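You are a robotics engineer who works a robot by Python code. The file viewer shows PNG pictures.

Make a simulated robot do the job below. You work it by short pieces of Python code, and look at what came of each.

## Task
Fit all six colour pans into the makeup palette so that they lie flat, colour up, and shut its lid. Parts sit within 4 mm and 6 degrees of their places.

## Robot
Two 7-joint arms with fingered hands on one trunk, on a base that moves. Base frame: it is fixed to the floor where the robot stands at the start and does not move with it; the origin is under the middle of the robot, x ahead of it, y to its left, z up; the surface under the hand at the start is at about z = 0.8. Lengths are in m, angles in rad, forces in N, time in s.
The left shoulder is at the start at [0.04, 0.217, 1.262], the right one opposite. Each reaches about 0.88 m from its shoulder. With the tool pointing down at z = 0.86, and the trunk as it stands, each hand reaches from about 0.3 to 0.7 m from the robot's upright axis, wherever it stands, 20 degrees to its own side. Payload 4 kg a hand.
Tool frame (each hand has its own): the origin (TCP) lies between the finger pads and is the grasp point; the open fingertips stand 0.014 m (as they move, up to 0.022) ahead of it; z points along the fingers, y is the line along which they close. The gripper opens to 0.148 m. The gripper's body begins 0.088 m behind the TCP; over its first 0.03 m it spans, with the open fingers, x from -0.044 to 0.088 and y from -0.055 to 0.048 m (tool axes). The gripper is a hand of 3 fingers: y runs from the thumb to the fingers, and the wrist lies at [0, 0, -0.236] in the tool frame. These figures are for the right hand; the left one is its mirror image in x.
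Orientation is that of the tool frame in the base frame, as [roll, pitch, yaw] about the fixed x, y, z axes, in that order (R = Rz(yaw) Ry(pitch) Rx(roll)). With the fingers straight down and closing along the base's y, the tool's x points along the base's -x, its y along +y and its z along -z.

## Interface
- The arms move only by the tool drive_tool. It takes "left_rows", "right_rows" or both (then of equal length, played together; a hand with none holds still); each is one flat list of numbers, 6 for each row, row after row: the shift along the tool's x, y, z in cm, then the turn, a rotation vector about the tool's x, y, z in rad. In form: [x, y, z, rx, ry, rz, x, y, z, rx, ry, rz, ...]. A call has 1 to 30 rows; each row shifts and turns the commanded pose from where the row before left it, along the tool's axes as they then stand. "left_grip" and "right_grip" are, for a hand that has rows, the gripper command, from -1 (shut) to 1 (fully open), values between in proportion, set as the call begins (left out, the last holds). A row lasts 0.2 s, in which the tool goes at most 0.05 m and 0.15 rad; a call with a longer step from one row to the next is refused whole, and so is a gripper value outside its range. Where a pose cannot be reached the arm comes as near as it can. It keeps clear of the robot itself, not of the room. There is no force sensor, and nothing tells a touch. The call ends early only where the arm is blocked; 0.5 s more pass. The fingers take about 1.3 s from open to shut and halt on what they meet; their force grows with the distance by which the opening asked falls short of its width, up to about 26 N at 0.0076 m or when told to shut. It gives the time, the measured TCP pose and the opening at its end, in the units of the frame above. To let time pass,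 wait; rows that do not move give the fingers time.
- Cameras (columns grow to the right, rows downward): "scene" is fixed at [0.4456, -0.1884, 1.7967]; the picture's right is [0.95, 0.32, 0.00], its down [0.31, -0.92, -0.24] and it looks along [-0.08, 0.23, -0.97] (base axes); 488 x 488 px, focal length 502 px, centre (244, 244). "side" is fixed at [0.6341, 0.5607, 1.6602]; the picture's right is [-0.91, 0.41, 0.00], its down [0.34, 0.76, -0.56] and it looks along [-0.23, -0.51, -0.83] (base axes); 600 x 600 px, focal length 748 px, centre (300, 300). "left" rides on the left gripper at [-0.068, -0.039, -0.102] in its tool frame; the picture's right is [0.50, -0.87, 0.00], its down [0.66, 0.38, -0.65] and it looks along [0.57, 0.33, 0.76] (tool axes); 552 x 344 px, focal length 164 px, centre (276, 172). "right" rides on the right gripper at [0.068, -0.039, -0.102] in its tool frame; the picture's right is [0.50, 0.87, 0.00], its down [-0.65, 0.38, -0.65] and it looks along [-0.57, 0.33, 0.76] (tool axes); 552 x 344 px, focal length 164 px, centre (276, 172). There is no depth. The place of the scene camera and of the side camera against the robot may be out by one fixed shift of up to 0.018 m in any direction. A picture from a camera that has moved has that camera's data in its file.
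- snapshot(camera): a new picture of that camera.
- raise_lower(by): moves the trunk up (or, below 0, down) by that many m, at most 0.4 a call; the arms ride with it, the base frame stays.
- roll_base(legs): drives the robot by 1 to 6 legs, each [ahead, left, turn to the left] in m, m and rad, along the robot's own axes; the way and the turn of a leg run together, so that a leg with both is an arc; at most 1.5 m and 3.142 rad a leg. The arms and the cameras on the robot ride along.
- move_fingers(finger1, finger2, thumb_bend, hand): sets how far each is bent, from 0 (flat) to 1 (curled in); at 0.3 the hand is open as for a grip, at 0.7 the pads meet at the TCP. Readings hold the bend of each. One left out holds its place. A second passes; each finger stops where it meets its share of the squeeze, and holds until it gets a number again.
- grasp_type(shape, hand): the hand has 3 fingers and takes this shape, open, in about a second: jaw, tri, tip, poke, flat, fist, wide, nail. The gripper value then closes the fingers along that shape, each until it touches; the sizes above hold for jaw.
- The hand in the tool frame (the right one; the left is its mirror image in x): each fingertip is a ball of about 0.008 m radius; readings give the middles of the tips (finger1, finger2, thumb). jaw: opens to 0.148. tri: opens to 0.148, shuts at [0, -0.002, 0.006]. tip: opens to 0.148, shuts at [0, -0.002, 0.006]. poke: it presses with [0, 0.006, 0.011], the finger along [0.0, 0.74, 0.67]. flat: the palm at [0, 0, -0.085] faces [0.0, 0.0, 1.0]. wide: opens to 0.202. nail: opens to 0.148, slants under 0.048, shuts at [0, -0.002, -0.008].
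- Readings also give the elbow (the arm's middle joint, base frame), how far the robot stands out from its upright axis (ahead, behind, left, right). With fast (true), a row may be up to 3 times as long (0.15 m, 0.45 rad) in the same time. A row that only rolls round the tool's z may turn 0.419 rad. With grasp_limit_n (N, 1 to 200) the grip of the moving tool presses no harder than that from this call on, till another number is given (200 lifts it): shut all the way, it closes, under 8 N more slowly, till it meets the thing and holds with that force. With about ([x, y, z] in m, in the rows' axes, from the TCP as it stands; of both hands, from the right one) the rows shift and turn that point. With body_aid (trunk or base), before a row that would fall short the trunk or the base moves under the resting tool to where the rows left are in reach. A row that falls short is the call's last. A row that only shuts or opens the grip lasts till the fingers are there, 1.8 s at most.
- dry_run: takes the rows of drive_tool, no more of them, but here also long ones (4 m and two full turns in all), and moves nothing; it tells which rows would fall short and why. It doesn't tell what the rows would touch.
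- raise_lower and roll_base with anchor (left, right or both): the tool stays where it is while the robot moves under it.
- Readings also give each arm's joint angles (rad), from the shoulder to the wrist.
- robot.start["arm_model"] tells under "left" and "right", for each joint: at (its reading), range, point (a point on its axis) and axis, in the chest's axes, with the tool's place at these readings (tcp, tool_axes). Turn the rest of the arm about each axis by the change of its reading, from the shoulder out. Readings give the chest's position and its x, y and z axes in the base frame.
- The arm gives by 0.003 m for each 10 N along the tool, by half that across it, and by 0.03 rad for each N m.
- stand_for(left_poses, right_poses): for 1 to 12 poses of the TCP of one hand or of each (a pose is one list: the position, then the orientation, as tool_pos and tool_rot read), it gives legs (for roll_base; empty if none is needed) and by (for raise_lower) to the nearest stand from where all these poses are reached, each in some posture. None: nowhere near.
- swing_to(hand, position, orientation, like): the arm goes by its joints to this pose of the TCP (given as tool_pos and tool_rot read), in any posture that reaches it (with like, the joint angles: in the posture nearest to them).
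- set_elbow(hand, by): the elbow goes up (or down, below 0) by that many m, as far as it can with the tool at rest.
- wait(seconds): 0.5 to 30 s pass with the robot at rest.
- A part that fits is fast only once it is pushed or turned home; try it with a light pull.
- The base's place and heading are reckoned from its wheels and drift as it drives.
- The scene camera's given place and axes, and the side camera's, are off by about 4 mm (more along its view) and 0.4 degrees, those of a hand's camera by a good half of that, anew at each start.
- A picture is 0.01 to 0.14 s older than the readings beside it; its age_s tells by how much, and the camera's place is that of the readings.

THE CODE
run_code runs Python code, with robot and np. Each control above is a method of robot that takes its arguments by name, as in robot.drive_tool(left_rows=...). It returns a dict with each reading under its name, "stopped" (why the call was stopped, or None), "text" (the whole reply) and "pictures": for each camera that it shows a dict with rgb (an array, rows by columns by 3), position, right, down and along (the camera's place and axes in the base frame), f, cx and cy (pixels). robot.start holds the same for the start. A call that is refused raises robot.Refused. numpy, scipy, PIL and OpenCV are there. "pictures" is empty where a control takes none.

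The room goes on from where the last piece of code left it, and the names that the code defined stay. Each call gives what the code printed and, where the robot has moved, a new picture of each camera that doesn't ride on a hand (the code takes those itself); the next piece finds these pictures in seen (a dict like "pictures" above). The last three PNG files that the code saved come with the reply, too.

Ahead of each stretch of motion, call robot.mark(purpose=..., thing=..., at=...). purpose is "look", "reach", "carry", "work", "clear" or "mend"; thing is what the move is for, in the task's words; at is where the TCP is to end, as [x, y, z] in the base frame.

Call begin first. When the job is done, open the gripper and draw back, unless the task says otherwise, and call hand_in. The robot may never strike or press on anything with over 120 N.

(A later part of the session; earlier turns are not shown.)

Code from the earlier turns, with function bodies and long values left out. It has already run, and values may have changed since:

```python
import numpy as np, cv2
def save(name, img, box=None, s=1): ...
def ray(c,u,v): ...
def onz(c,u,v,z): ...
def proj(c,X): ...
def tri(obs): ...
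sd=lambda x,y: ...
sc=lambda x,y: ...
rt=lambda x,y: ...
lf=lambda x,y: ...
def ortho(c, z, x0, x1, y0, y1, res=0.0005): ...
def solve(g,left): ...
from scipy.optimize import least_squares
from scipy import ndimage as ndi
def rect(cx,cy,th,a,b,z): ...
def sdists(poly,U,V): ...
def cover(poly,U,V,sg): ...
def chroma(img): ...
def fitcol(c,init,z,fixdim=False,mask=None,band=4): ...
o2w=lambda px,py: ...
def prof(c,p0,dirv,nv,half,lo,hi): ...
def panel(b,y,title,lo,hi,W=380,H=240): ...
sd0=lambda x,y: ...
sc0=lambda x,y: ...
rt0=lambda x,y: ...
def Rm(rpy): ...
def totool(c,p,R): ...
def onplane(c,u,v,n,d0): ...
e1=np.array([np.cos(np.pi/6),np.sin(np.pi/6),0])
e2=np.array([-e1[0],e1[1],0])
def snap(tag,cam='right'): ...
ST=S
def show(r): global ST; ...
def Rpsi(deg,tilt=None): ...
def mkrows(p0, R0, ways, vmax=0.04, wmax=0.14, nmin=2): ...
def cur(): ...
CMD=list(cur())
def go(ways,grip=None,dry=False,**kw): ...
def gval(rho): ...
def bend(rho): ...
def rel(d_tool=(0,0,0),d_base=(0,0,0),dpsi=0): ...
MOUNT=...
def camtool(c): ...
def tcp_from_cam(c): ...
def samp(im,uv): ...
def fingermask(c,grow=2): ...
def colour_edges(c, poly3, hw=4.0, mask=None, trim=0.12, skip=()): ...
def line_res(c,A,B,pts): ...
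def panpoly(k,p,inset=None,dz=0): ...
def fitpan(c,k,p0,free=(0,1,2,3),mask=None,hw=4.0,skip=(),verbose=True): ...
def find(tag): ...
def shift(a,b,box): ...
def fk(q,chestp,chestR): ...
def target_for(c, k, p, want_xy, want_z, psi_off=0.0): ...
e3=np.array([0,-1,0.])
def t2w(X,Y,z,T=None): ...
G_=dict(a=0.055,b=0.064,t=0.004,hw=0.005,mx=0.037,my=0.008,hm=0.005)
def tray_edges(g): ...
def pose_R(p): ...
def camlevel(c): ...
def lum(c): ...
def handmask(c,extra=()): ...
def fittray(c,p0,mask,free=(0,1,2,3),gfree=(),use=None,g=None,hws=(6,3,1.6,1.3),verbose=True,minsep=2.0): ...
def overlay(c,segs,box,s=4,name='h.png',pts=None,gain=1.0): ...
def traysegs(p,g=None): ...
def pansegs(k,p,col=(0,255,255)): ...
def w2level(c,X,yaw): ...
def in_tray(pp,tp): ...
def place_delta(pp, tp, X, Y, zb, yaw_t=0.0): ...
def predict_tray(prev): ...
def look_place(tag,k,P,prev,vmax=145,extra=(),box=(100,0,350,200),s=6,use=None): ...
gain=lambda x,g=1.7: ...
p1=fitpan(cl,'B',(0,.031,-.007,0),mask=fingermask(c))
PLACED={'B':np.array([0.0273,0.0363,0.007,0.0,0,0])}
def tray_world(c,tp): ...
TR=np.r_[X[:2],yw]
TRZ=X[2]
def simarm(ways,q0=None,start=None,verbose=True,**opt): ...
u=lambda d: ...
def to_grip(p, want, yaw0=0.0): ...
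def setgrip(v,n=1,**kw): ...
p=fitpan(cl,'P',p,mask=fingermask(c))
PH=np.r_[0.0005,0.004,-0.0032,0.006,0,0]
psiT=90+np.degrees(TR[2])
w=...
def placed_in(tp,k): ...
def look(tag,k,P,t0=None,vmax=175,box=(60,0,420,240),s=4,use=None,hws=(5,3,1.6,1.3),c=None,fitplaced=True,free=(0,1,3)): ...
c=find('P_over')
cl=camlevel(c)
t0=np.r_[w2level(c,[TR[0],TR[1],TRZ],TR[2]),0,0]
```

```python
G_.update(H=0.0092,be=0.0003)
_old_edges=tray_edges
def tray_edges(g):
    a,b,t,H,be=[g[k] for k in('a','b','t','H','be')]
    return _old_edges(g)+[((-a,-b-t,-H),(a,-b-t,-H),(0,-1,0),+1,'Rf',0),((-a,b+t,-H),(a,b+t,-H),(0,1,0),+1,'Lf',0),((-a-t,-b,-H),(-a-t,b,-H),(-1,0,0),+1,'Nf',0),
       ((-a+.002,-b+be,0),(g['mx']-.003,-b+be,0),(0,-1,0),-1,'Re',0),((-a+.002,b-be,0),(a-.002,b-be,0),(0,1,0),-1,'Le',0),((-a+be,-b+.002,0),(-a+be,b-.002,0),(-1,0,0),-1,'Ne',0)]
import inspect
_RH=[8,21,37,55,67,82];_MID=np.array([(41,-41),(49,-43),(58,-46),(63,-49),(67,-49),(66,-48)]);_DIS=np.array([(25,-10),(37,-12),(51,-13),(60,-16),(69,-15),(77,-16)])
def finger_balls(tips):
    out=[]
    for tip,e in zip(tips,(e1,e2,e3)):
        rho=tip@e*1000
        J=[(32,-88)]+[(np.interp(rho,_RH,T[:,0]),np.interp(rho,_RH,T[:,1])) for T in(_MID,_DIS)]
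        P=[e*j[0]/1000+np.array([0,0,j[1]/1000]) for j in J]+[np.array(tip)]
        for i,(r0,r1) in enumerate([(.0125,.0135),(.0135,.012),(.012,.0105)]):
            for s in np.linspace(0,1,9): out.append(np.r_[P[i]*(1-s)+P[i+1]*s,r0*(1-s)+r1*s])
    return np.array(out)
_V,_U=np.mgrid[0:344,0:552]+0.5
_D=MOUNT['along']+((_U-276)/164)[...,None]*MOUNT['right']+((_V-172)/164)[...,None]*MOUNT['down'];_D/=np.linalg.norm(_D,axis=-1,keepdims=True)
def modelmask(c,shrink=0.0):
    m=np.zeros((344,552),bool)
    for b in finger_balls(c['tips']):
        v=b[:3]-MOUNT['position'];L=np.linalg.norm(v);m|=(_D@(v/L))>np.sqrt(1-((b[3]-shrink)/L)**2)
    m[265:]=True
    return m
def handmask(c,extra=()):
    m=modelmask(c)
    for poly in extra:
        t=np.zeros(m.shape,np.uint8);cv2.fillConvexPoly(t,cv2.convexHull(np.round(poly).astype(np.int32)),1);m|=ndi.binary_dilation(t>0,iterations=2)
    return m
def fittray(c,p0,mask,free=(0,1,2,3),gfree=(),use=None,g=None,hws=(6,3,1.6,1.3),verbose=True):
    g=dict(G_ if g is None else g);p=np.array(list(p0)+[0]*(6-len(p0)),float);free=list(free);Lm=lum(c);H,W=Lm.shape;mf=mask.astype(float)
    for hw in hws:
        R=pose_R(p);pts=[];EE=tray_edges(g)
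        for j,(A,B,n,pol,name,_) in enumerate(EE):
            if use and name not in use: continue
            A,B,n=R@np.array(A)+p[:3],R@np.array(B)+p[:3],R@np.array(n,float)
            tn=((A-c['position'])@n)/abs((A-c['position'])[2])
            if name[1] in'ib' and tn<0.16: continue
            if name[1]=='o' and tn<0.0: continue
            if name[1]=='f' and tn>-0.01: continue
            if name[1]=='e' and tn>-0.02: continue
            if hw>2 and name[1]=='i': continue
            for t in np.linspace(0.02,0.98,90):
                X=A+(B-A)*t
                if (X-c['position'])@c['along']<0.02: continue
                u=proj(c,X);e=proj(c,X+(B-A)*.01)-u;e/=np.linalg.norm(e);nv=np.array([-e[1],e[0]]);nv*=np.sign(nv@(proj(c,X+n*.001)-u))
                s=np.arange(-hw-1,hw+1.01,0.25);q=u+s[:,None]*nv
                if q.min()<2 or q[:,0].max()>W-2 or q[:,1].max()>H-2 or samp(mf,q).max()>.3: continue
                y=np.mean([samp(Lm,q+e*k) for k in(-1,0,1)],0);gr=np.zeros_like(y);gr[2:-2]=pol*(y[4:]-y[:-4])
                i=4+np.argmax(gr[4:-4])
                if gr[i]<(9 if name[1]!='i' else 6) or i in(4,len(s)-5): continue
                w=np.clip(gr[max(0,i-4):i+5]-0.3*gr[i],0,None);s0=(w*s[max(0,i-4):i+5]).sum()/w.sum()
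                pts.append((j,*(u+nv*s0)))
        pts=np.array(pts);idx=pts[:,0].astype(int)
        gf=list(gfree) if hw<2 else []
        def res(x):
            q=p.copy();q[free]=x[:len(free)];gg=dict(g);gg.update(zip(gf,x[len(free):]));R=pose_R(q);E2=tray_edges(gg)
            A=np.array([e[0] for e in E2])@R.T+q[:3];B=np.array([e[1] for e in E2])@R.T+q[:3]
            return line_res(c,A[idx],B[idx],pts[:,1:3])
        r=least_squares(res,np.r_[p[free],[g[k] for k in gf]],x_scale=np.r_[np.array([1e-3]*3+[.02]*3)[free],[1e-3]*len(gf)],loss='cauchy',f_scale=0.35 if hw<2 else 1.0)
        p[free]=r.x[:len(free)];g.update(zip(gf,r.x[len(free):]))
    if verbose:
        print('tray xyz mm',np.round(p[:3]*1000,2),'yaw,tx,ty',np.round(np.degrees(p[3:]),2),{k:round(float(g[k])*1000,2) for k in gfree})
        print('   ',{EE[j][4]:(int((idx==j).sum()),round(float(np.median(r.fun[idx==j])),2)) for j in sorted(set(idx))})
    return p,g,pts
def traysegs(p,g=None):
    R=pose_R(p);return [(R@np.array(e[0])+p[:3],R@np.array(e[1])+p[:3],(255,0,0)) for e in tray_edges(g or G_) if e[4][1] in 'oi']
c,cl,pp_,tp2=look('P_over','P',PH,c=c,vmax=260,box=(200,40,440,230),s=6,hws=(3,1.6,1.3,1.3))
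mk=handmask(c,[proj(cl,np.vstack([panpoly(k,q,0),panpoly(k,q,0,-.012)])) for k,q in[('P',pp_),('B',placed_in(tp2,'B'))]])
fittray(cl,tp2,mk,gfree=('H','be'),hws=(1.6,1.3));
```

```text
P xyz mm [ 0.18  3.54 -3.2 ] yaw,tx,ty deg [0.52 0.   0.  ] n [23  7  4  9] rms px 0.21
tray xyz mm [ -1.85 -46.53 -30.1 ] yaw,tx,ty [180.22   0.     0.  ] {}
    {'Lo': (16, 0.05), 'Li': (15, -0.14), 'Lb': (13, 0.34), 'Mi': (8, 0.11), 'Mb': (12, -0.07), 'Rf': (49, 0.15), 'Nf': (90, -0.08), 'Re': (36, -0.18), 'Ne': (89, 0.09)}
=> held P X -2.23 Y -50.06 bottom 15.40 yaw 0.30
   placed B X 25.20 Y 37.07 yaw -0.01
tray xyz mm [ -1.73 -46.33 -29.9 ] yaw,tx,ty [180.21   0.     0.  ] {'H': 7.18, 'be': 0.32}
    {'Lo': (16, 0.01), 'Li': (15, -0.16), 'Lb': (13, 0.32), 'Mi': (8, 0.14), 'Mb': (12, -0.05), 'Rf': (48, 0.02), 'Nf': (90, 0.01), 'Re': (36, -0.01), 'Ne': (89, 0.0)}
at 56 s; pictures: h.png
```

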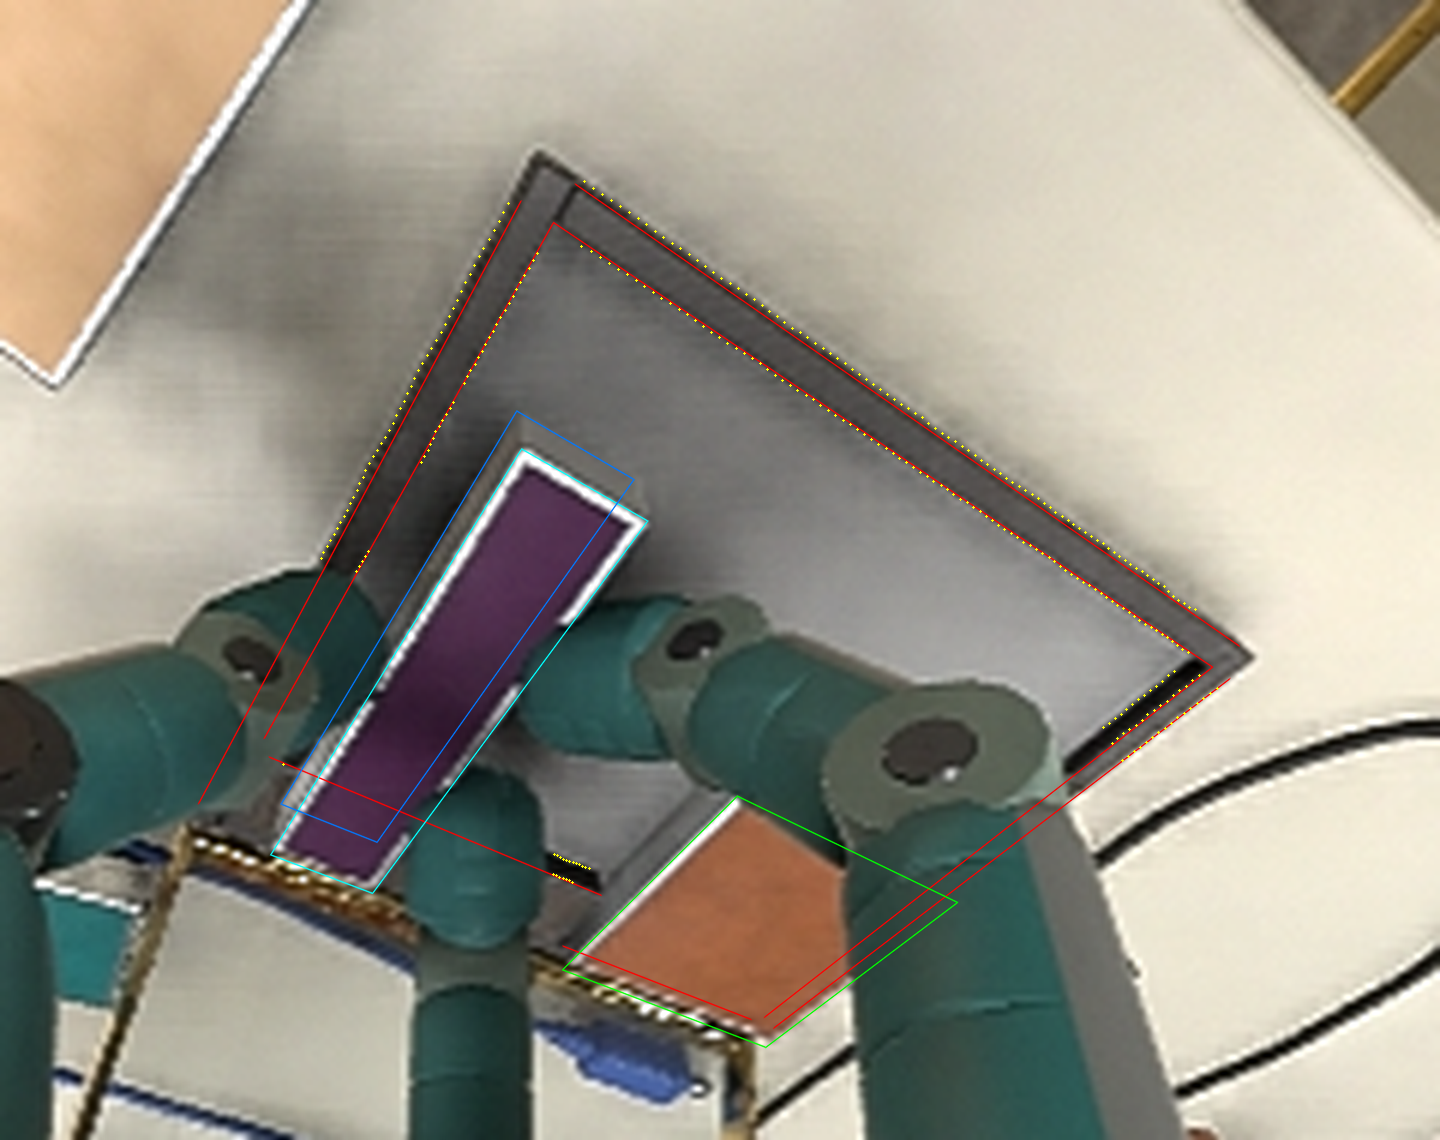

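```python
G_.update(H=0.0075,be=0.0003)
def step(tag,k,X,Y,zb,yaw_t=0.0,nmin=2,vmax=0.012,**kw):
    global c,cl,pp_,tp2
    tpos,tR=place_delta(pp_,tp2,X,Y,zb,yaw_t);print('move mm',(tpos-CMD[0])*1000)
    prev=(CMD[0].copy(),CMD[1].copy(),tp2.copy())
    go([(tpos,tR)],vmax=vmax,nmin=nmin)
    c,cl,pp_,tp2=look(tag,k,pp_,t0=predict_tray(prev),vmax=260,**kw)
c,cl,pp_,tp2=look('P_over','P',PH,c=c,vmax=260,box=(200,40,440,230),s=6,hws=(3,1.6,1.3,1.3))
step('P_near','P',-0.0003,-0.0531,0.003,box=(200,40,440,230),s=6,hws=(3,1.6,1.3,1.3))
```

```text
P xyz mm [ 0.18  3.54 -3.2 ] yaw,tx,ty deg [0.52 0.   0.  ] n [23  7  4  9] rms px 0.21
tray xyz mm [ -1.76 -46.37 -29.93] yaw,tx,ty [180.21   0.     0.  ] {}
    {'Lo': (16, 0.02), 'Li': (15, -0.16), 'Lb': (13, 0.32), 'Mi': (8, 0.14), 'Mb': (12, -0.05), 'Rf': (48, 0.03), 'Nf': (90, 0.01), 'Re': (36, -0.02), 'Ne': (89, 0.0)}
=> held P X -2.13 Y -49.90 bottom 15.23 yaw 0.31
   placed B X 25.12 Y 37.11 yaw 0.01
pan in tray frame: X -2.13 Y -49.90 bottom 15.23 yaw 0.31
move mm [  1.8097  -3.2202 -12.2349]
t 56.7 stopped None pos [0.4714 0.2685 0.8288] psi 88.71 z axis [-0.0001 -0.0066 -1.    ]
  bend [0.66, 0.66, 0.64] gap 0.0223 rho [15.86   16.0705 20.1122] z [3.9 4.5 6.1]
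  q [1.002, 0.623, -1.412, 1.827, -2.639, 1.831, 2.646] elbow [0.4576, -0.0099, 1.0975] chest z 1.2638
  rows 3 err mm [ 0.4006  0.8311 -0.9651] rot deg [-0.3776  0.0082 -0.1107]
P xyz mm [ 0.03  3.75 -3.2 ] yaw,tx,ty deg [-0.79  0.    0.  ] n [21  7  4  9] rms px 0.29
tray xyz mm [ -0.02 -49.98 -18.36] yaw,tx,ty [-179.28    0.      0.  ] {}
    {'Lo': (23, 0.06), 'Li': (21, -0.16), 'Lb': (18, 0.38), 'Mi': (16, 0.18), 'Mb': (21, 0.02), 'Rf': (44, -0.03), 'Nf': (90, -0.01), 'Re': (15, 0.0), 'Ne': (88, 0.0)}
=> held P X -0.72 Y -53.73 bottom 3.66 yaw -1.51
   placed B X 25.20 Y 37.05 yaw -0.19
at 57 s; pictures: scene, side, h.png
```

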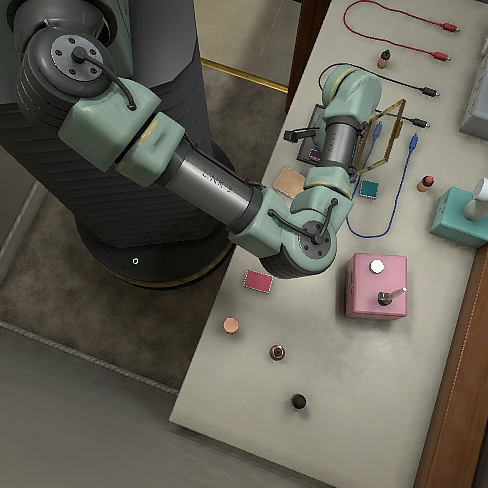

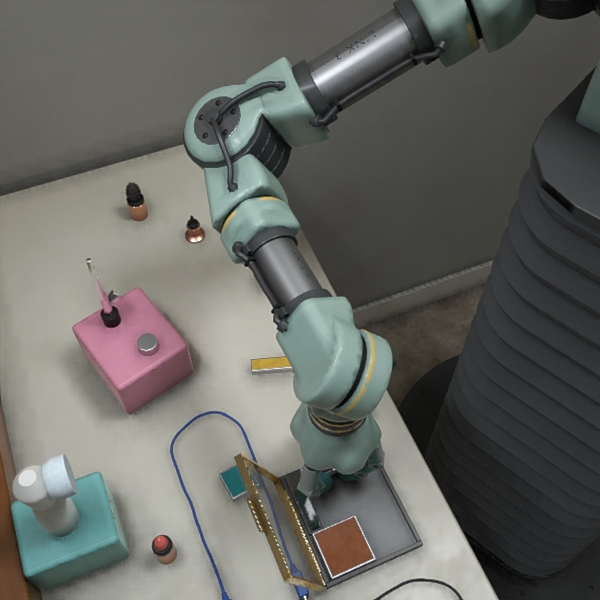

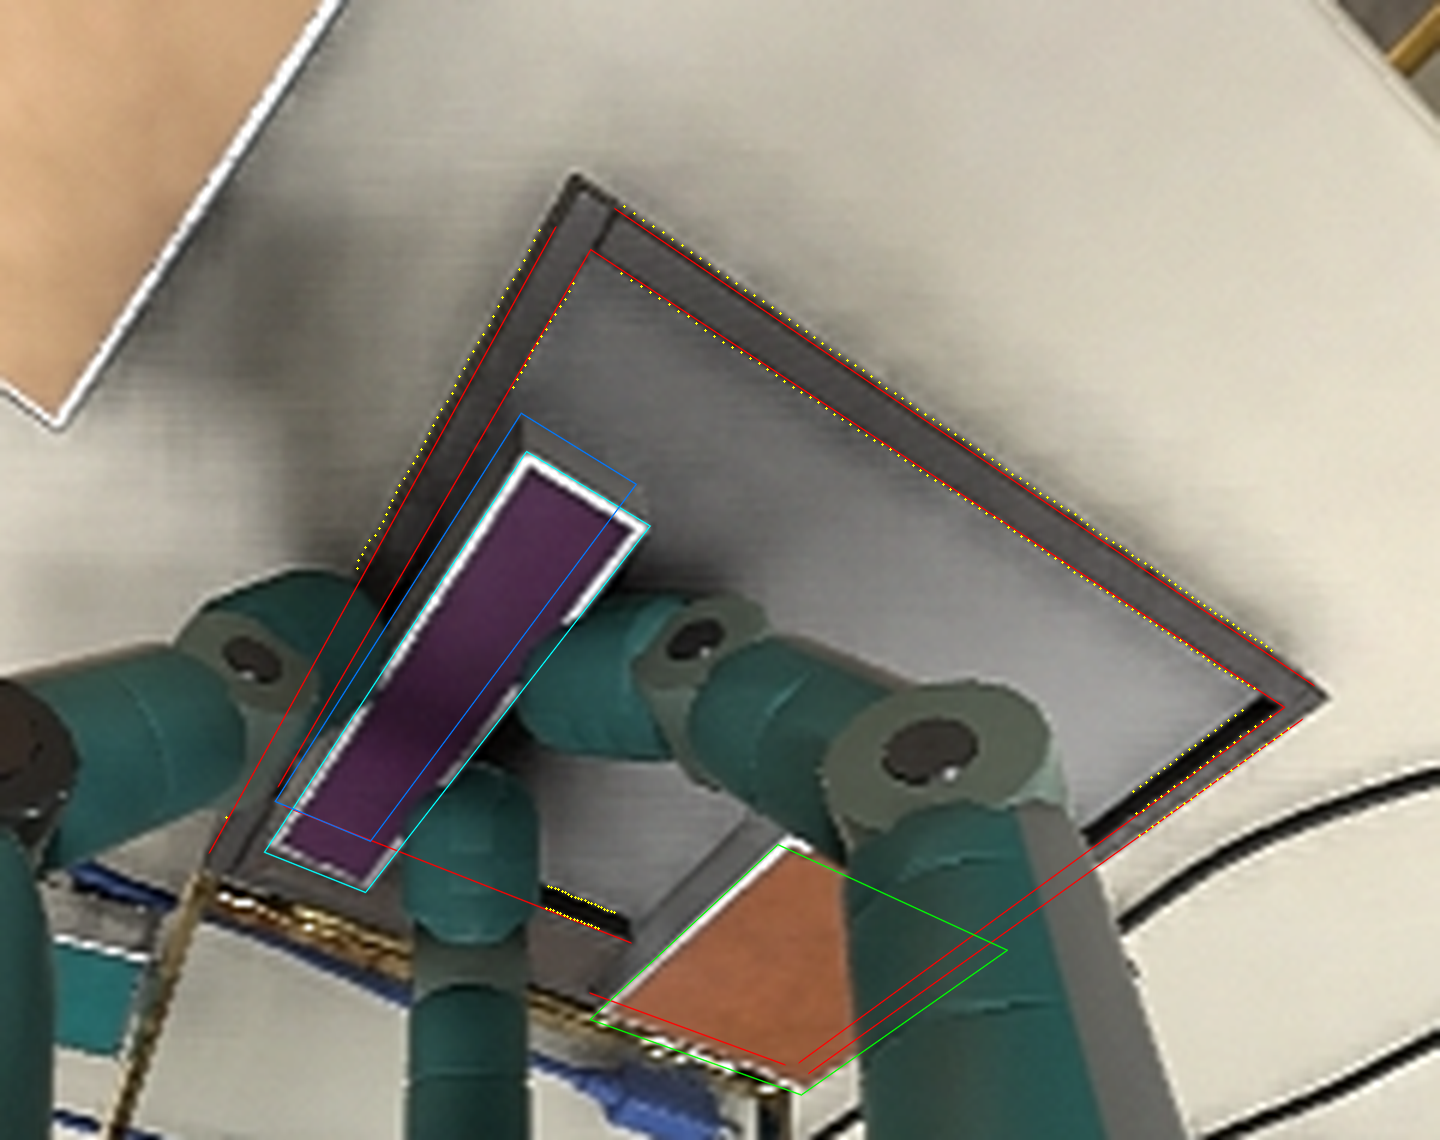

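```python
def ridge_pts(c,k,p,mask,hw=2.0,inset=0.00125,trim=0.08):
    Q=panpoly(k,p,inset=inset);uv=proj(c,Q);cen=uv.mean(0);Lm=c['rgb'].astype(float).min(-1);mf=mask.astype(float);out=[]
    for i in range(4):
        a,b=Q[i],Q[(i+1)%4];L=np.linalg.norm(uv[i]-uv[(i+1)%4]);e=(uv[(i+1)%4]-uv[i])/L;nv=np.array([-e[1],e[0]]);nv*=np.sign(nv@(uv[i]-cen))
        tr=max(trim,2.5/L)
        for t in np.linspace(tr,1-tr,max(3,int(L*(1-2*tr)))):
            u0=proj(c,a+(b-a)*t);s=np.arange(-hw-1.5,hw+1.51,0.25);q=u0+s[:,None]*nv
            if q.min()<2 or q[:,0].max()>549 or q[:,1].max()>341 or samp(mf,q[4:-4]).max()>.3: continue
            y=np.mean([samp(Lm,q+e*j) for j in(-1,0,1)],0);j=6+np.argmax(y[6:-6])
            base=max(y[j-6],y[j+6])
            if y[j]-base<20: continue
            w=np.clip(y[j-6:j+7]-base-0.15*(y[j]-base),0,None)
            out.append((i,*(u0+nv*(w@s[j-6:j+7])/w.sum())))
    return np.array(out)
def fitridge(c,k,p0,mask,free=(0,1,3),inset=0.00125,verbose=True):
    p=np.array(list(p0)+[0]*(6-len(p0)),float);free=list(free)
    for hw in(2.0,1.5,1.5):
        E=ridge_pts(c,k,p,mask,hw,inset);idx=E[:,0].astype(int)
        def res(x):
            q=p.copy();q[free]=x;Q=panpoly(k,q,inset=inset);return line_res(c,Q[idx],Q[(idx+1)%4],E[:,1:3])
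        r=least_squares(res,p[free],x_scale=np.array([1e-3]*3+[.02]*3)[free],loss='soft_l1',f_scale=0.3);p[free]=r.x
    if verbose: print(k,'ridge xyz',np.round(p[:3]*1000,2),'yaw,tx,ty',np.round(np.degrees(p[3:]),2),{int(j):(int((idx==j).sum()),round(float(np.median(r.fun[idx==j])),2)) for j in sorted(set(idx))})
    return p
for tag in('P_pre','P_grip','P_grip2','P_lift','P_over','P_near'):
    cc=find(tag);m=modelmask(cc,0.0035);print(tag)
    fitridge(camlevel(cc),'P',PH,m);fitridge(camlevel(cc),'P',PH,m,free=(0,1,2,3))
cc=find('B_push');fitridge(camlevel(cc),'B',p1,modelmask(cc,.003),free=(0,1,2,3))
R=pose_R(tp2);rows=[]
for nm,p0,d,n,half in [('B foot, from Y=9.8 on floor',tp2[:3]+R@np.array([0.015,0.0098,-G_['hw']]),R[:,0],R[:,1],0.012),('B top edge',tp2[:3]+R@np.array([0.025,0.0098,0.007]),R[:,0],R[:,1],0.018)]:
    b,y=prof(cl,p0,d,n,half,-0.007,0.008);v=p0-cl['position']
    rows.append(panel(b,y,f"{nm} tan={(v@n)/abs(v[2]):.3f}",-7,8,W=600,H=300))
save('prof.png',np.hstack(rows))
save('h.png',np.hstack([gain(find('P_over')['rgb'],1.3)[100:200,235:320],gain(c['rgb'],1.3)[100:200,235:320]]),None,9)
```

```text
P_pre
P ridge xyz [ 0.46  4.44 -3.2 ] yaw,tx,ty [-0.18  0.    0.  ] {0: (65, -0.02), 2: (35, -0.05), 3: (17, 0.01)}
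P ridge xyz [ 0.6   4.58 -2.73] yaw,tx,ty [-0.19  0.    0.  ] {0: (65, -0.0), 2: (35, 0.01), 3: (17, 0.0)}
P_grip
P ridge xyz [ 0.1   3.71 -3.2 ] yaw,tx,ty [-0.14  0.    0.  ] {0: (58, -0.06), 2: (26, -0.09), 3: (16, 0.02)}
P ridge xyz [ 0.41  4.01 -2.23] yaw,tx,ty [-0.11  0.    0.  ] {0: (57, -0.01), 2: (26, 0.03), 3: (17, 0.01)}
P_grip2
P ridge xyz [ 0.34  4.05 -3.2 ] yaw,tx,ty [0.34 0.   0.  ] {0: (65, -0.03), 2: (21, -0.09), 3: (17, -0.0)}
P ridge xyz [ 0.55  4.24 -2.51] yaw,tx,ty [0.39 0.   0.  ] {0: (65, -0.01), 2: (23, -0.01), 3: (17, -0.01)}
P_lift
P ridge xyz [ 0.36  3.74 -3.2 ] yaw,tx,ty [0.53 0.   0.  ] {0: (65, -0.04), 1: (2, -0.44), 2: (30, -0.09), 3: (17, 0.0)}
P ridge xyz [ 0.63  3.98 -2.39] yaw,tx,ty [0.54 0.   0.  ] {0: (65, 0.0), 1: (2, -0.03), 2: (30, 0.01), 3: (17, 0.01)}
P_over
P ridge xyz [ 0.34  3.67 -3.2 ] yaw,tx,ty [0.3 0.  0. ] {0: (62, -0.09), 1: (9, -0.76), 2: (28, -0.22), 3: (16, -0.05)}
P ridge xyz [ 0.85  4.12 -1.7 ] yaw,tx,ty [0.31 0.   0.  ] {0: (63, -0.03), 1: (9, -0.07), 2: (27, -0.02), 3: (17, 0.02)}
P_near
P ridge xyz [ 0.24  3.78 -3.2 ] yaw,tx,ty [-0.71  0.    0.  ] {0: (63, -0.08), 1: (11, 0.57), 2: (28, -0.19), 3: (16, 0.11)}
P ridge xyz [ 0.01  3.59 -3.86] yaw,tx,ty [-0.72  0.    0.  ] {0: (63, -0.1), 1: (11, 0.25), 2: (28, -0.28), 3: (16, 0.07)}
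B ridge xyz [ 0.06 27.5  -7.  ] yaw,tx,ty [0.42 0.   0.  ] {0: (45, 0.14), 1: (47, -0.94), 2: (46, 0.2), 3: (66, -0.09)}
at 57 s; pictures: prof.png, h.png
```

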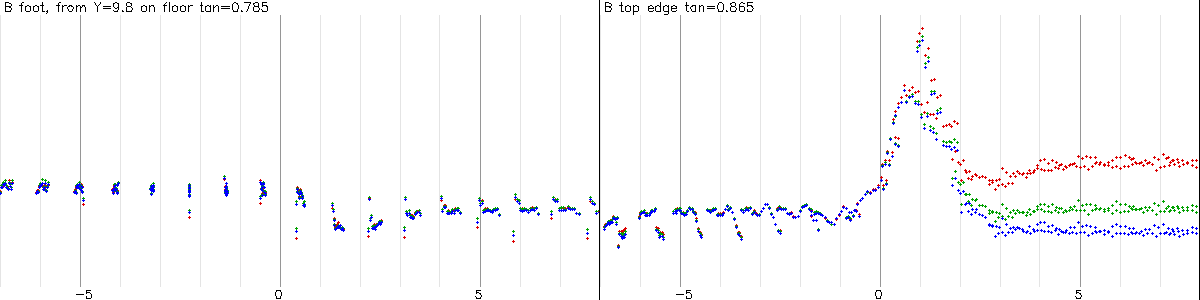

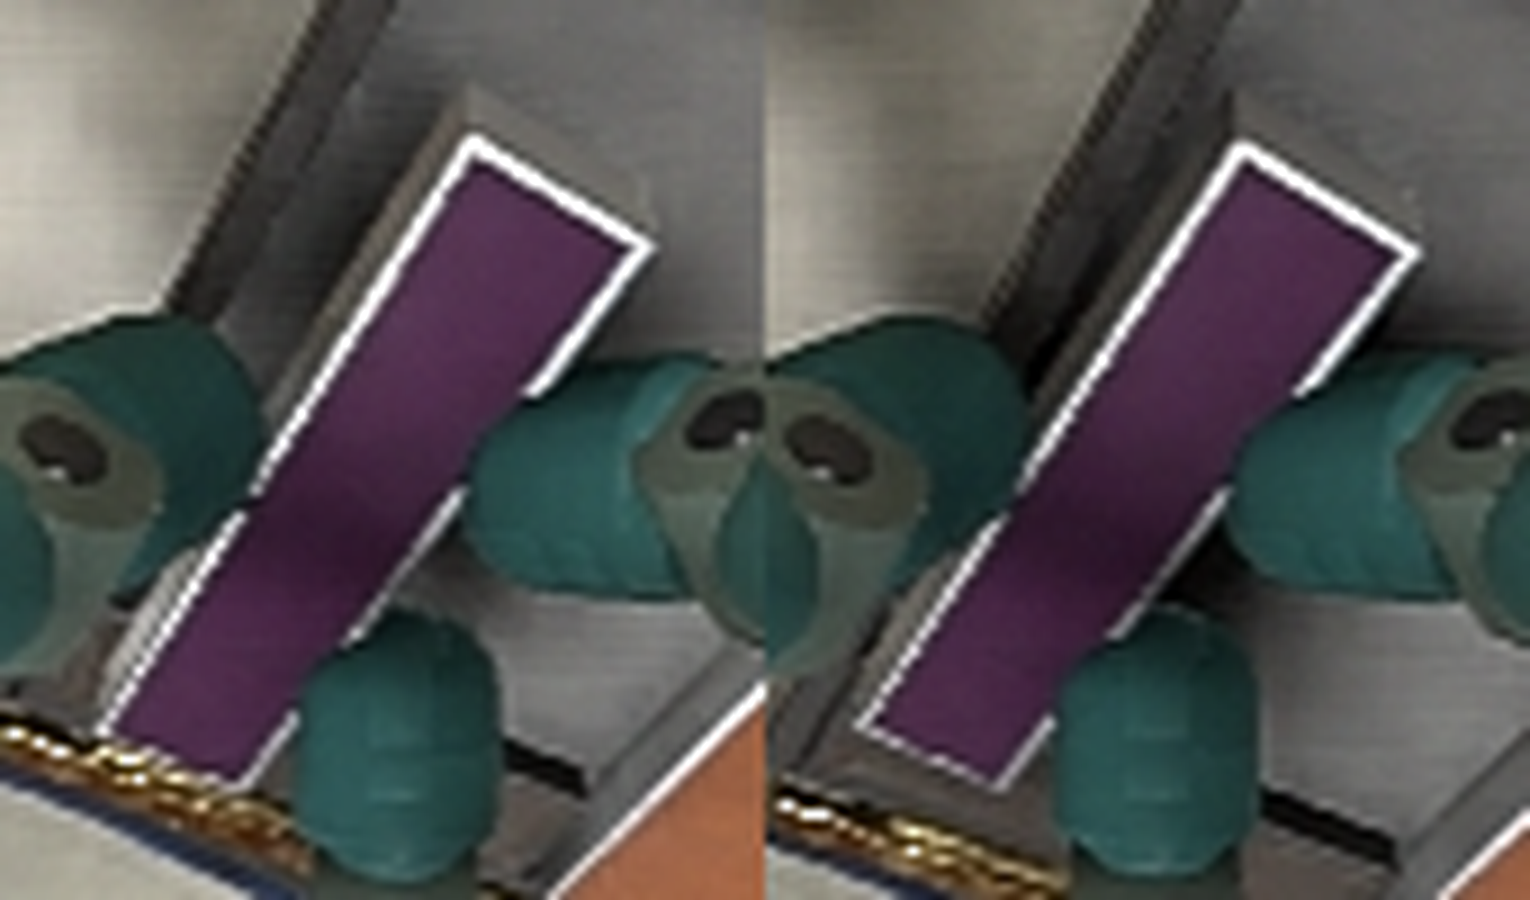

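```python
def look(tag,k,P,t0=None,vmax=260,box=(60,0,420,240),s=4,use=None,hws=(3,1.6,1.3,1.3),c=None,fitplaced=True,free=(0,1,3)):
    c=snap(tag) if c is None else c;cl=camlevel(c);fm=fingermask(c) if k!='G' else modelmask(c,0.001);polys=[];pp_=None
    if k:
        pc=fitpan(cl,k,P,mask=fm,free=free);pp_=pc
        try:
            pr=fitridge(cl,k,pc,modelmask(c,0.0035),free=free);pp_=pr
        except Exception as e: print('no ridge',e)
        polys.append(proj(cl,np.vstack([panpoly(k,pp_,0),panpoly(k,pp_,0,-.012)])))
    if t0 is None: t0=w2level(c,[TR[0],TR[1],TRZ],TR[2])
    t0=np.r_[t0[:4],0,0]
    pl=[proj(cl,np.vstack([panpoly(kk,placed_in(t0,kk),0),panpoly(kk,placed_in(t0,kk),0,-.012)])) for kk in PLACED]
    mk=handmask(c,polys+pl);mk[vmax:]=True
    tp,g,pts=fittray(cl,t0,mk,hws=hws,use=use)
    segs=traysegs(tp,g)
    if k:
        d,yaw=in_tray(pp_,tp);print('=> held %s X %.2f Y %.2f bottom %.2f yaw %.2f'%(k,d[0]*1e3,d[1]*1e3,d[2]*1e3-11.5,yaw));segs+=pansegs(k,pp_)
    for kk in PLACED: segs+=pansegs(kk,placed_in(tp,kk),(0,255,0))[:4]
    overlay(cl,segs,box,s,pts=pts[:,1:3],gain=1.3)
    return c,cl,pp_,tp
pp_=fitridge(cl,'P',np.r_[PH[:2],-0.0033,0],modelmask(c,0.0035))
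step('P_set','P',-0.0002,-0.0531,0.0003,box=(200,40,440,230),s=6)
```

```text
P ridge xyz [ 0.21  3.75 -3.3 ] yaw,tx,ty [-0.72  0.    0.  ] {0: (63, -0.08), 1: (11, 0.52), 2: (28, -0.2), 3: (16, 0.1)}
pan in tray frame: X -0.90 Y -53.73 bottom 3.56 yaw -1.43
move mm [ 0.6112  0.6323 -3.2609]
t 57.5 stopped None pos [0.4708 0.2698 0.8262] psi 90.09 z axis [ 0.001  -0.0036 -1.    ]
  bend [0.66, 0.66, 0.64] gap 0.0222 rho [15.86   16.5    20.5061] z [3.9 3.9 7.2]
  q [1.002, 0.62, -1.417, 1.819, -2.635, 1.822, 2.623] elbow [0.4586, -0.0081, 1.0976] chest z 1.2638
  rows 2 err mm [-0.8106  1.4988 -0.3042] rot deg [-0.2057 -0.0579 -0.156 ]
P xyz mm [ 0.45  3.88 -3.3 ] yaw,tx,ty deg [0.94 0.   0.  ] n [23  7  3  9] rms px 0.21
P ridge xyz [ 0.65  4.09 -3.3 ] yaw,tx,ty [0.79 0.   0.  ] {0: (64, -0.1), 1: (11, -0.09), 2: (29, -0.26), 3: (17, -0.02)}
tray xyz mm [ -0.53 -49.42 -15.5 ] yaw,tx,ty [179.27   0.     0.  ] {}
    {'Lo': (22, 0.06), 'Li': (20, -0.12), 'Lb': (17, 0.36), 'Mi': (14, 0.15), 'Mb': (20, 0.06), 'Rf': (44, -0.01), 'Nf': (90, -0.04), 'Re': (14, -0.05), 'Ne': (88, 0.0)}
=> held P X -0.49 Y -53.52 bottom 0.70 yaw 1.52
at 58 s; pictures: scene, side, h.png
```

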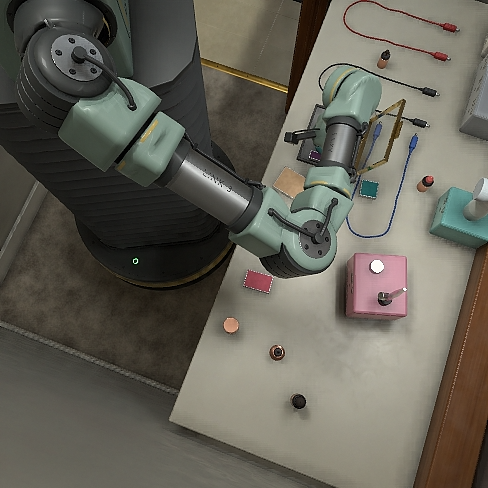

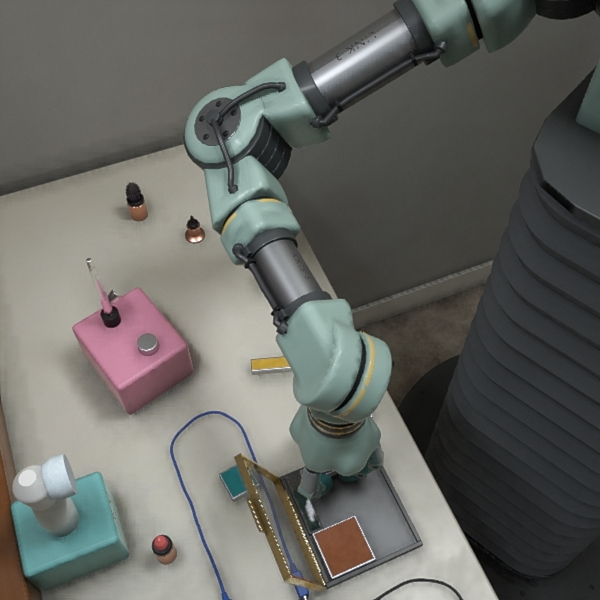

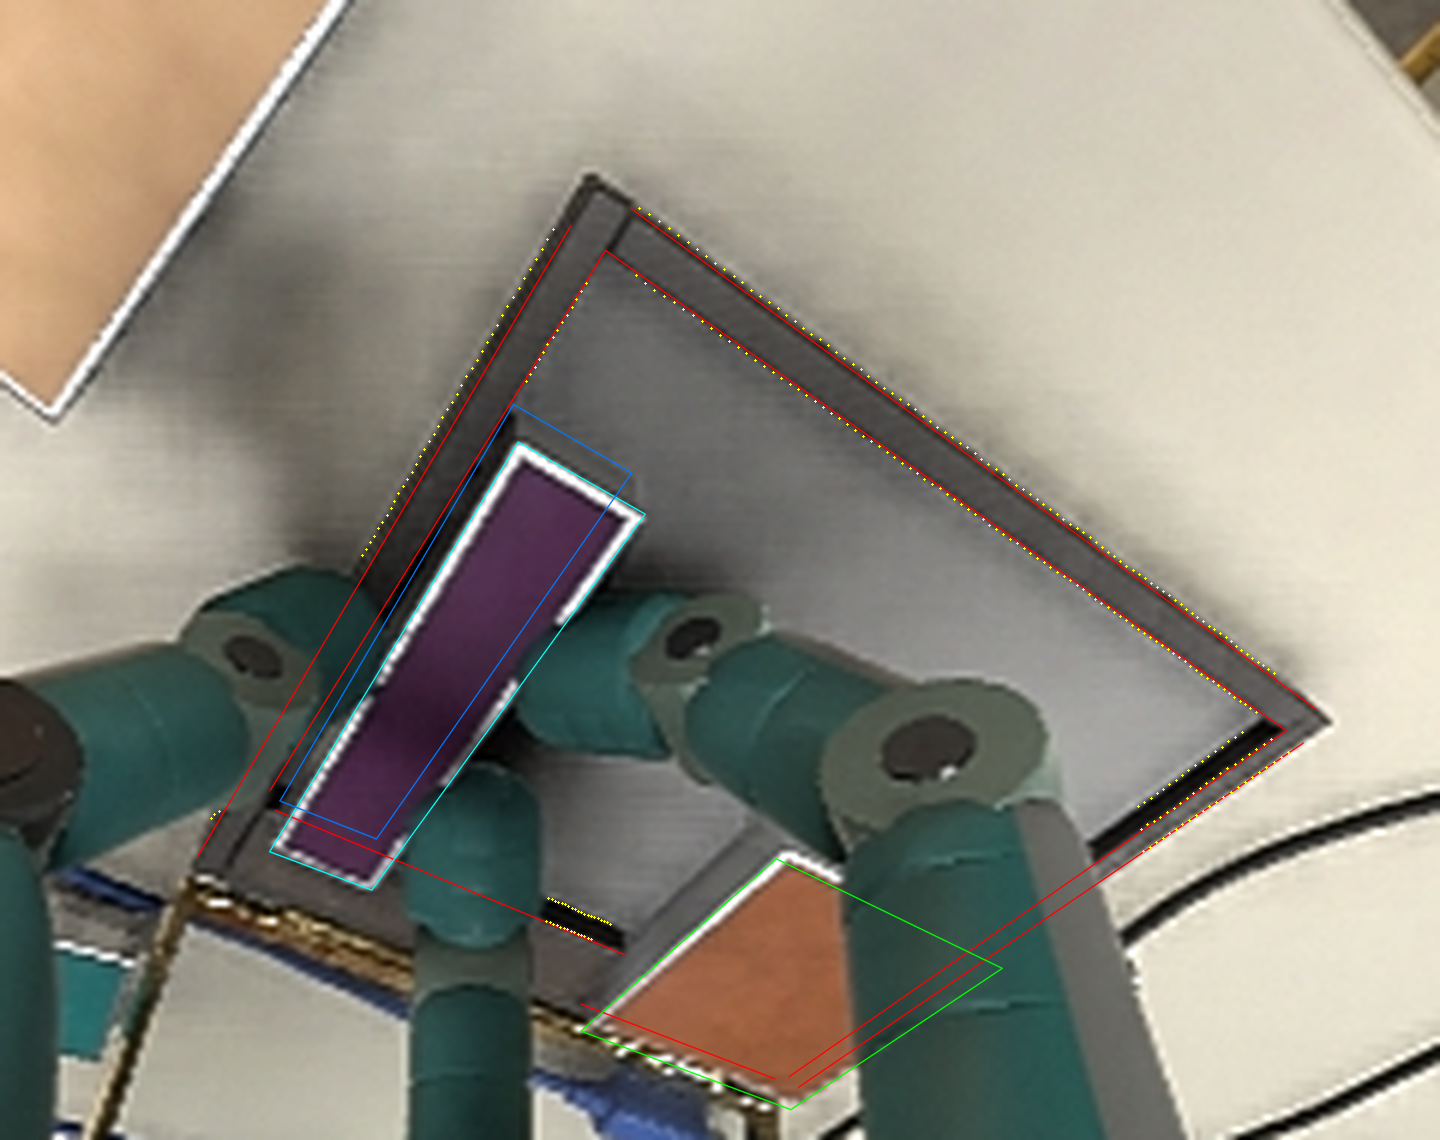

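```python
step('P_set2','P',-0.0003,-0.0523,0.0009,yaw_t=0.75,box=(200,40,440,230),s=6,nmin=1)
d,yaw=in_tray(pp_,tp2)
edge=d[1]-0.0085-abs(np.radians(yaw))*0.0355
print('outermost corner',edge,'far end',d[0]+0.0355)
if edge>-0.0627 and d[0]+0.0355<0.0361:
    robot.mark(purpose='clear',thing='purple colour pan',at=[float(x) for x in CMD[0]])
    prev=(CMD[0].copy(),CMD[1].copy(),tp2.copy())
    r=setgrip(gval(0.0255),n=2);print(r['right_fingertips'])
    c,cl,pp_,tp2=look('P_rel','P',np.r_[pp_[:2],tp2[2]+0.007,pp_[3]],t0=predict_tray(prev),box=(200,40,440,230),s=6)
    fitridge(cl,'P',pp_,modelmask(c,.0035),free=(0,1,2,3))
```

```text
pan in tray frame: X -0.49 Y -53.52 bottom 0.70 yaw 1.52
move mm [0.2586 1.205  0.2021]
t 58.7 stopped None pos [0.4713 0.2701 0.8262] psi 89.74 z axis [-0.003  -0.0076 -1.    ]
  bend [0.66, 0.66, 0.64] gap 0.0217 rho [16.5    16.5    20.5061] z [5.6 3.9 7.2]
  q [1.002, 0.618, -1.415, 1.813, -2.635, 1.824, 2.628] elbow [0.4581, -0.006, 1.096] chest z 1.2638
  rows 2 err mm [-0.5692  0.5938 -0.5063] rot deg [-0.4338  0.1749  0.2612]
P xyz mm [ 0.47  3.76 -3.3 ] yaw,tx,ty deg [0.7 0.  0. ] n [22  7  4  9] rms px 0.20
P ridge xyz [ 0.63  3.95 -3.3 ] yaw,tx,ty [0.78 0.   0.  ] {0: (64, -0.08), 1: (11, -0.06), 2: (28, -0.19), 3: (17, 0.04)}
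tray xyz mm [  0.45 -49.36 -15.15] yaw,tx,ty [-180.21    0.      0.  ] {}
    {'Lo': (22, 0.05), 'Li': (21, -0.18), 'Lb': (18, 0.36), 'Mi': (13, 0.07), 'Mb': (19, 0.03), 'Rf': (44, -0.01), 'Nf': (90, -0.01), 'Re': (15, -0.01), 'Ne': (88, 0.02)}
=> held P X 0.02 Y -53.31 bottom 0.35 yaw 1.00
outermost corner -0.0624302651173287 far end 0.03552398644341044
t 59.7 stopped None pos [0.4715 0.269  0.8262] psi 89.74 z axis [-0.003  -0.0076 -1.    ]
  bend [0.6, 0.6, 0.61] gap 0.0358 rho [25.9731 26.1773 25.8002] z [6.4 5.6 6.2]
  q [1.0, 0.62, -1.415, 1.815, -2.635, 1.824, 2.627] elbow [0.4554, -0.0085, 1.0974] chest z 1.2638
[[0.0226, 0.0128, 0.0064], [-0.023, 0.0125, 0.0056], [0.0001, -0.0258, 0.0062]]
P xyz mm [ 0.72  3.81 -8.15] yaw,tx,ty deg [1.17 0.   0.  ] n [37  7 24  9] rms px 0.23
P ridge xyz [ 0.9   3.95 -8.15] yaw,tx,ty [1.15 0.   0.  ] {0: (64, -0.07), 1: (11, 0.23), 2: (51, -0.1), 3: (16, 0.07)}
tray xyz mm [  0.42 -49.42 -15.44] yaw,tx,ty [179.77   0.     0.  ] {}
    {'Lo': (9, 0.07), 'Li': (8, -0.02), 'Lb': (5, 0.4), 'Mi': (18, 0.09), 'Mb': (24, 0.03), 'Rf': (61, 0.0), 'Nf': (90, 0.0), 'Re': (13, -0.05), 'Ne': (88, -0.01)}
=> held P X -0.27 Y -53.37 bottom -4.21 yaw 1.38
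P ridge xyz [ 0.88  3.94 -8.21] yaw,tx,ty [1.15 0.   0.  ] {0: (64, -0.07), 1: (11, 0.2), 2: (51, -0.1), 3: (16, 0.06)}
at 60 s; pictures: scene, side, h.png
```

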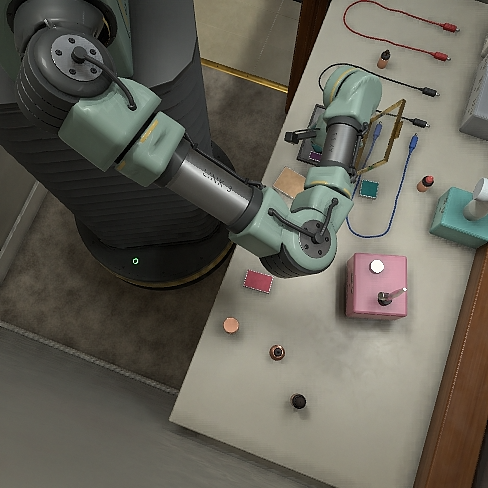

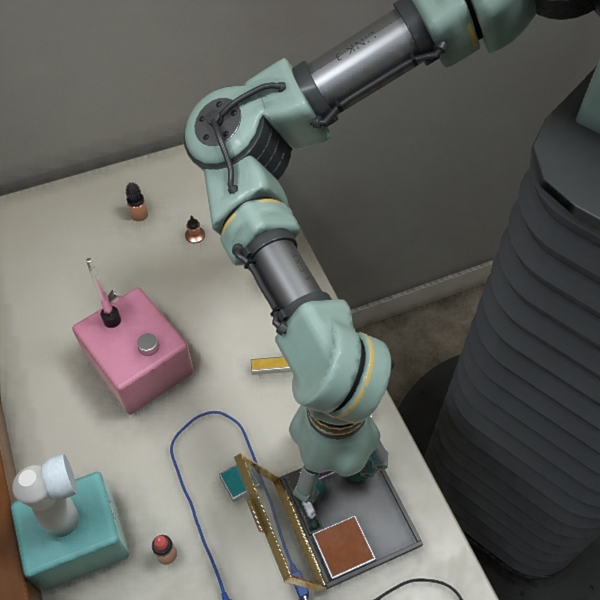

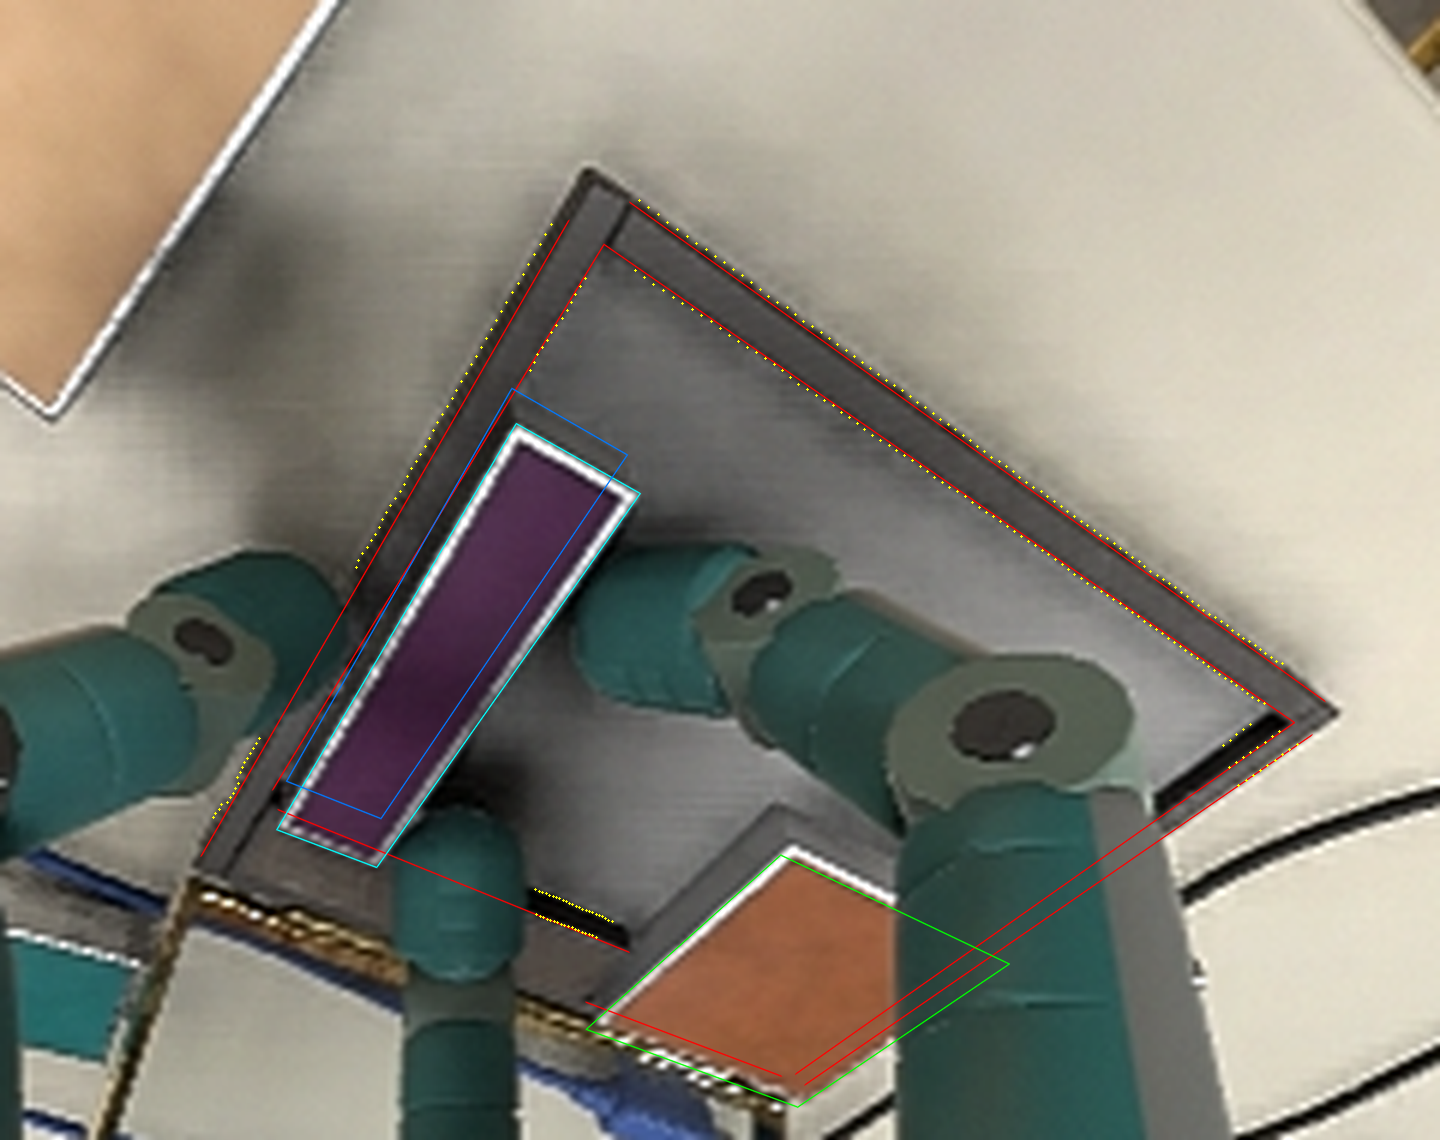

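```python
def fit_placed(c,cl,tp,k,extra=(),free=(0,1,3)):
    mk=modelmask(c,0.002)
    for kk,q in extra:
        t=np.zeros(mk.shape,np.uint8);cv2.fillConvexPoly(t,cv2.convexHull(np.round(proj(cl,np.vstack([panpoly(kk,q,0),panpoly(kk,q,0,-.012)]))).astype(np.int32)),1);mk|=ndi.binary_dilation(t>0,iterations=1)
    q=fitridge(cl,k,placed_in(tp,k),mk,free=free);d,yaw=in_tray(q,tp)
    print('   placed %s X %.2f Y %.2f top %.2f yaw %.2f'%(k,d[0]*1e3,d[1]*1e3,d[2]*1e3,yaw));return d,yaw
PLACED['B'][0]=0.0253
fit_placed(c,cl,tp2,'B')
robot.mark(purpose='work',thing='purple colour pan',at=[0.4715,0.266,0.826])
prev=(CMD[0].copy(),CMD[1].copy(),tp2.copy())
go([rel((0,-0.0034,0))],nmin=3)
c,cl,pp_,tp2=look('P_push','P',np.r_[pp_[0],pp_[1]-0.002,tp2[2]+0.007,0],t0=predict_tray(prev),box=(200,40,440,230),s=6)
```

```text
B ridge xyz [-25.42 -85.85  -8.44] yaw,tx,ty [179.67   0.     0.  ] {1: (7, -0.68), 2: (35, 0.02), 3: (25, -1.01)}
   placed B X 25.69 Y 36.54 top 7.00 yaw -0.10
t 60.6 stopped None pos [0.4709 0.267  0.8258] psi 89.74 z axis [-0.003  -0.0076 -1.    ]
  bend [0.6, 0.6, 0.61] gap 0.0356 rho [25.9731 26.1773 25.8002] z [6.4 5.6 6.2]
  q [0.998, 0.627, -1.415, 1.822, -2.637, 1.822, 2.628] elbow [0.4544, -0.0121, 1.0982] chest z 1.2638
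  rows 3 err mm [-0.9381  0.8937 -0.9063] rot deg [-0.4338  0.1749  0.2612]
P xyz mm [-0.15  1.6  -8.44] yaw,tx,ty deg [0.31 0.   0.  ] n [37  7 19  9] rms px 0.15
P ridge xyz [ 0.1   1.81 -8.44] yaw,tx,ty [0.31 0.   0.  ] {0: (63, -0.09), 1: (11, -0.11), 2: (38, -0.19), 3: (16, -0.04)}
tray xyz mm [ -0.13 -51.99 -15.05] yaw,tx,ty [179.77   0.     0.  ] {}
    {'Lo': (10, 0.15), 'Li': (8, -0.01), 'Lb': (5, 0.42), 'Mi': (21, 0.16), 'Mb': (27, 0.0), 'Rf': (64, -0.03), 'Nf': (90, -0.01), 'Re': (13, -0.05), 'Ne': (88, -0.01)}
=> held P X -0.01 Y -53.79 bottom -4.89 yaw 0.54
at 61 s; pictures: scene, side, h.png
```

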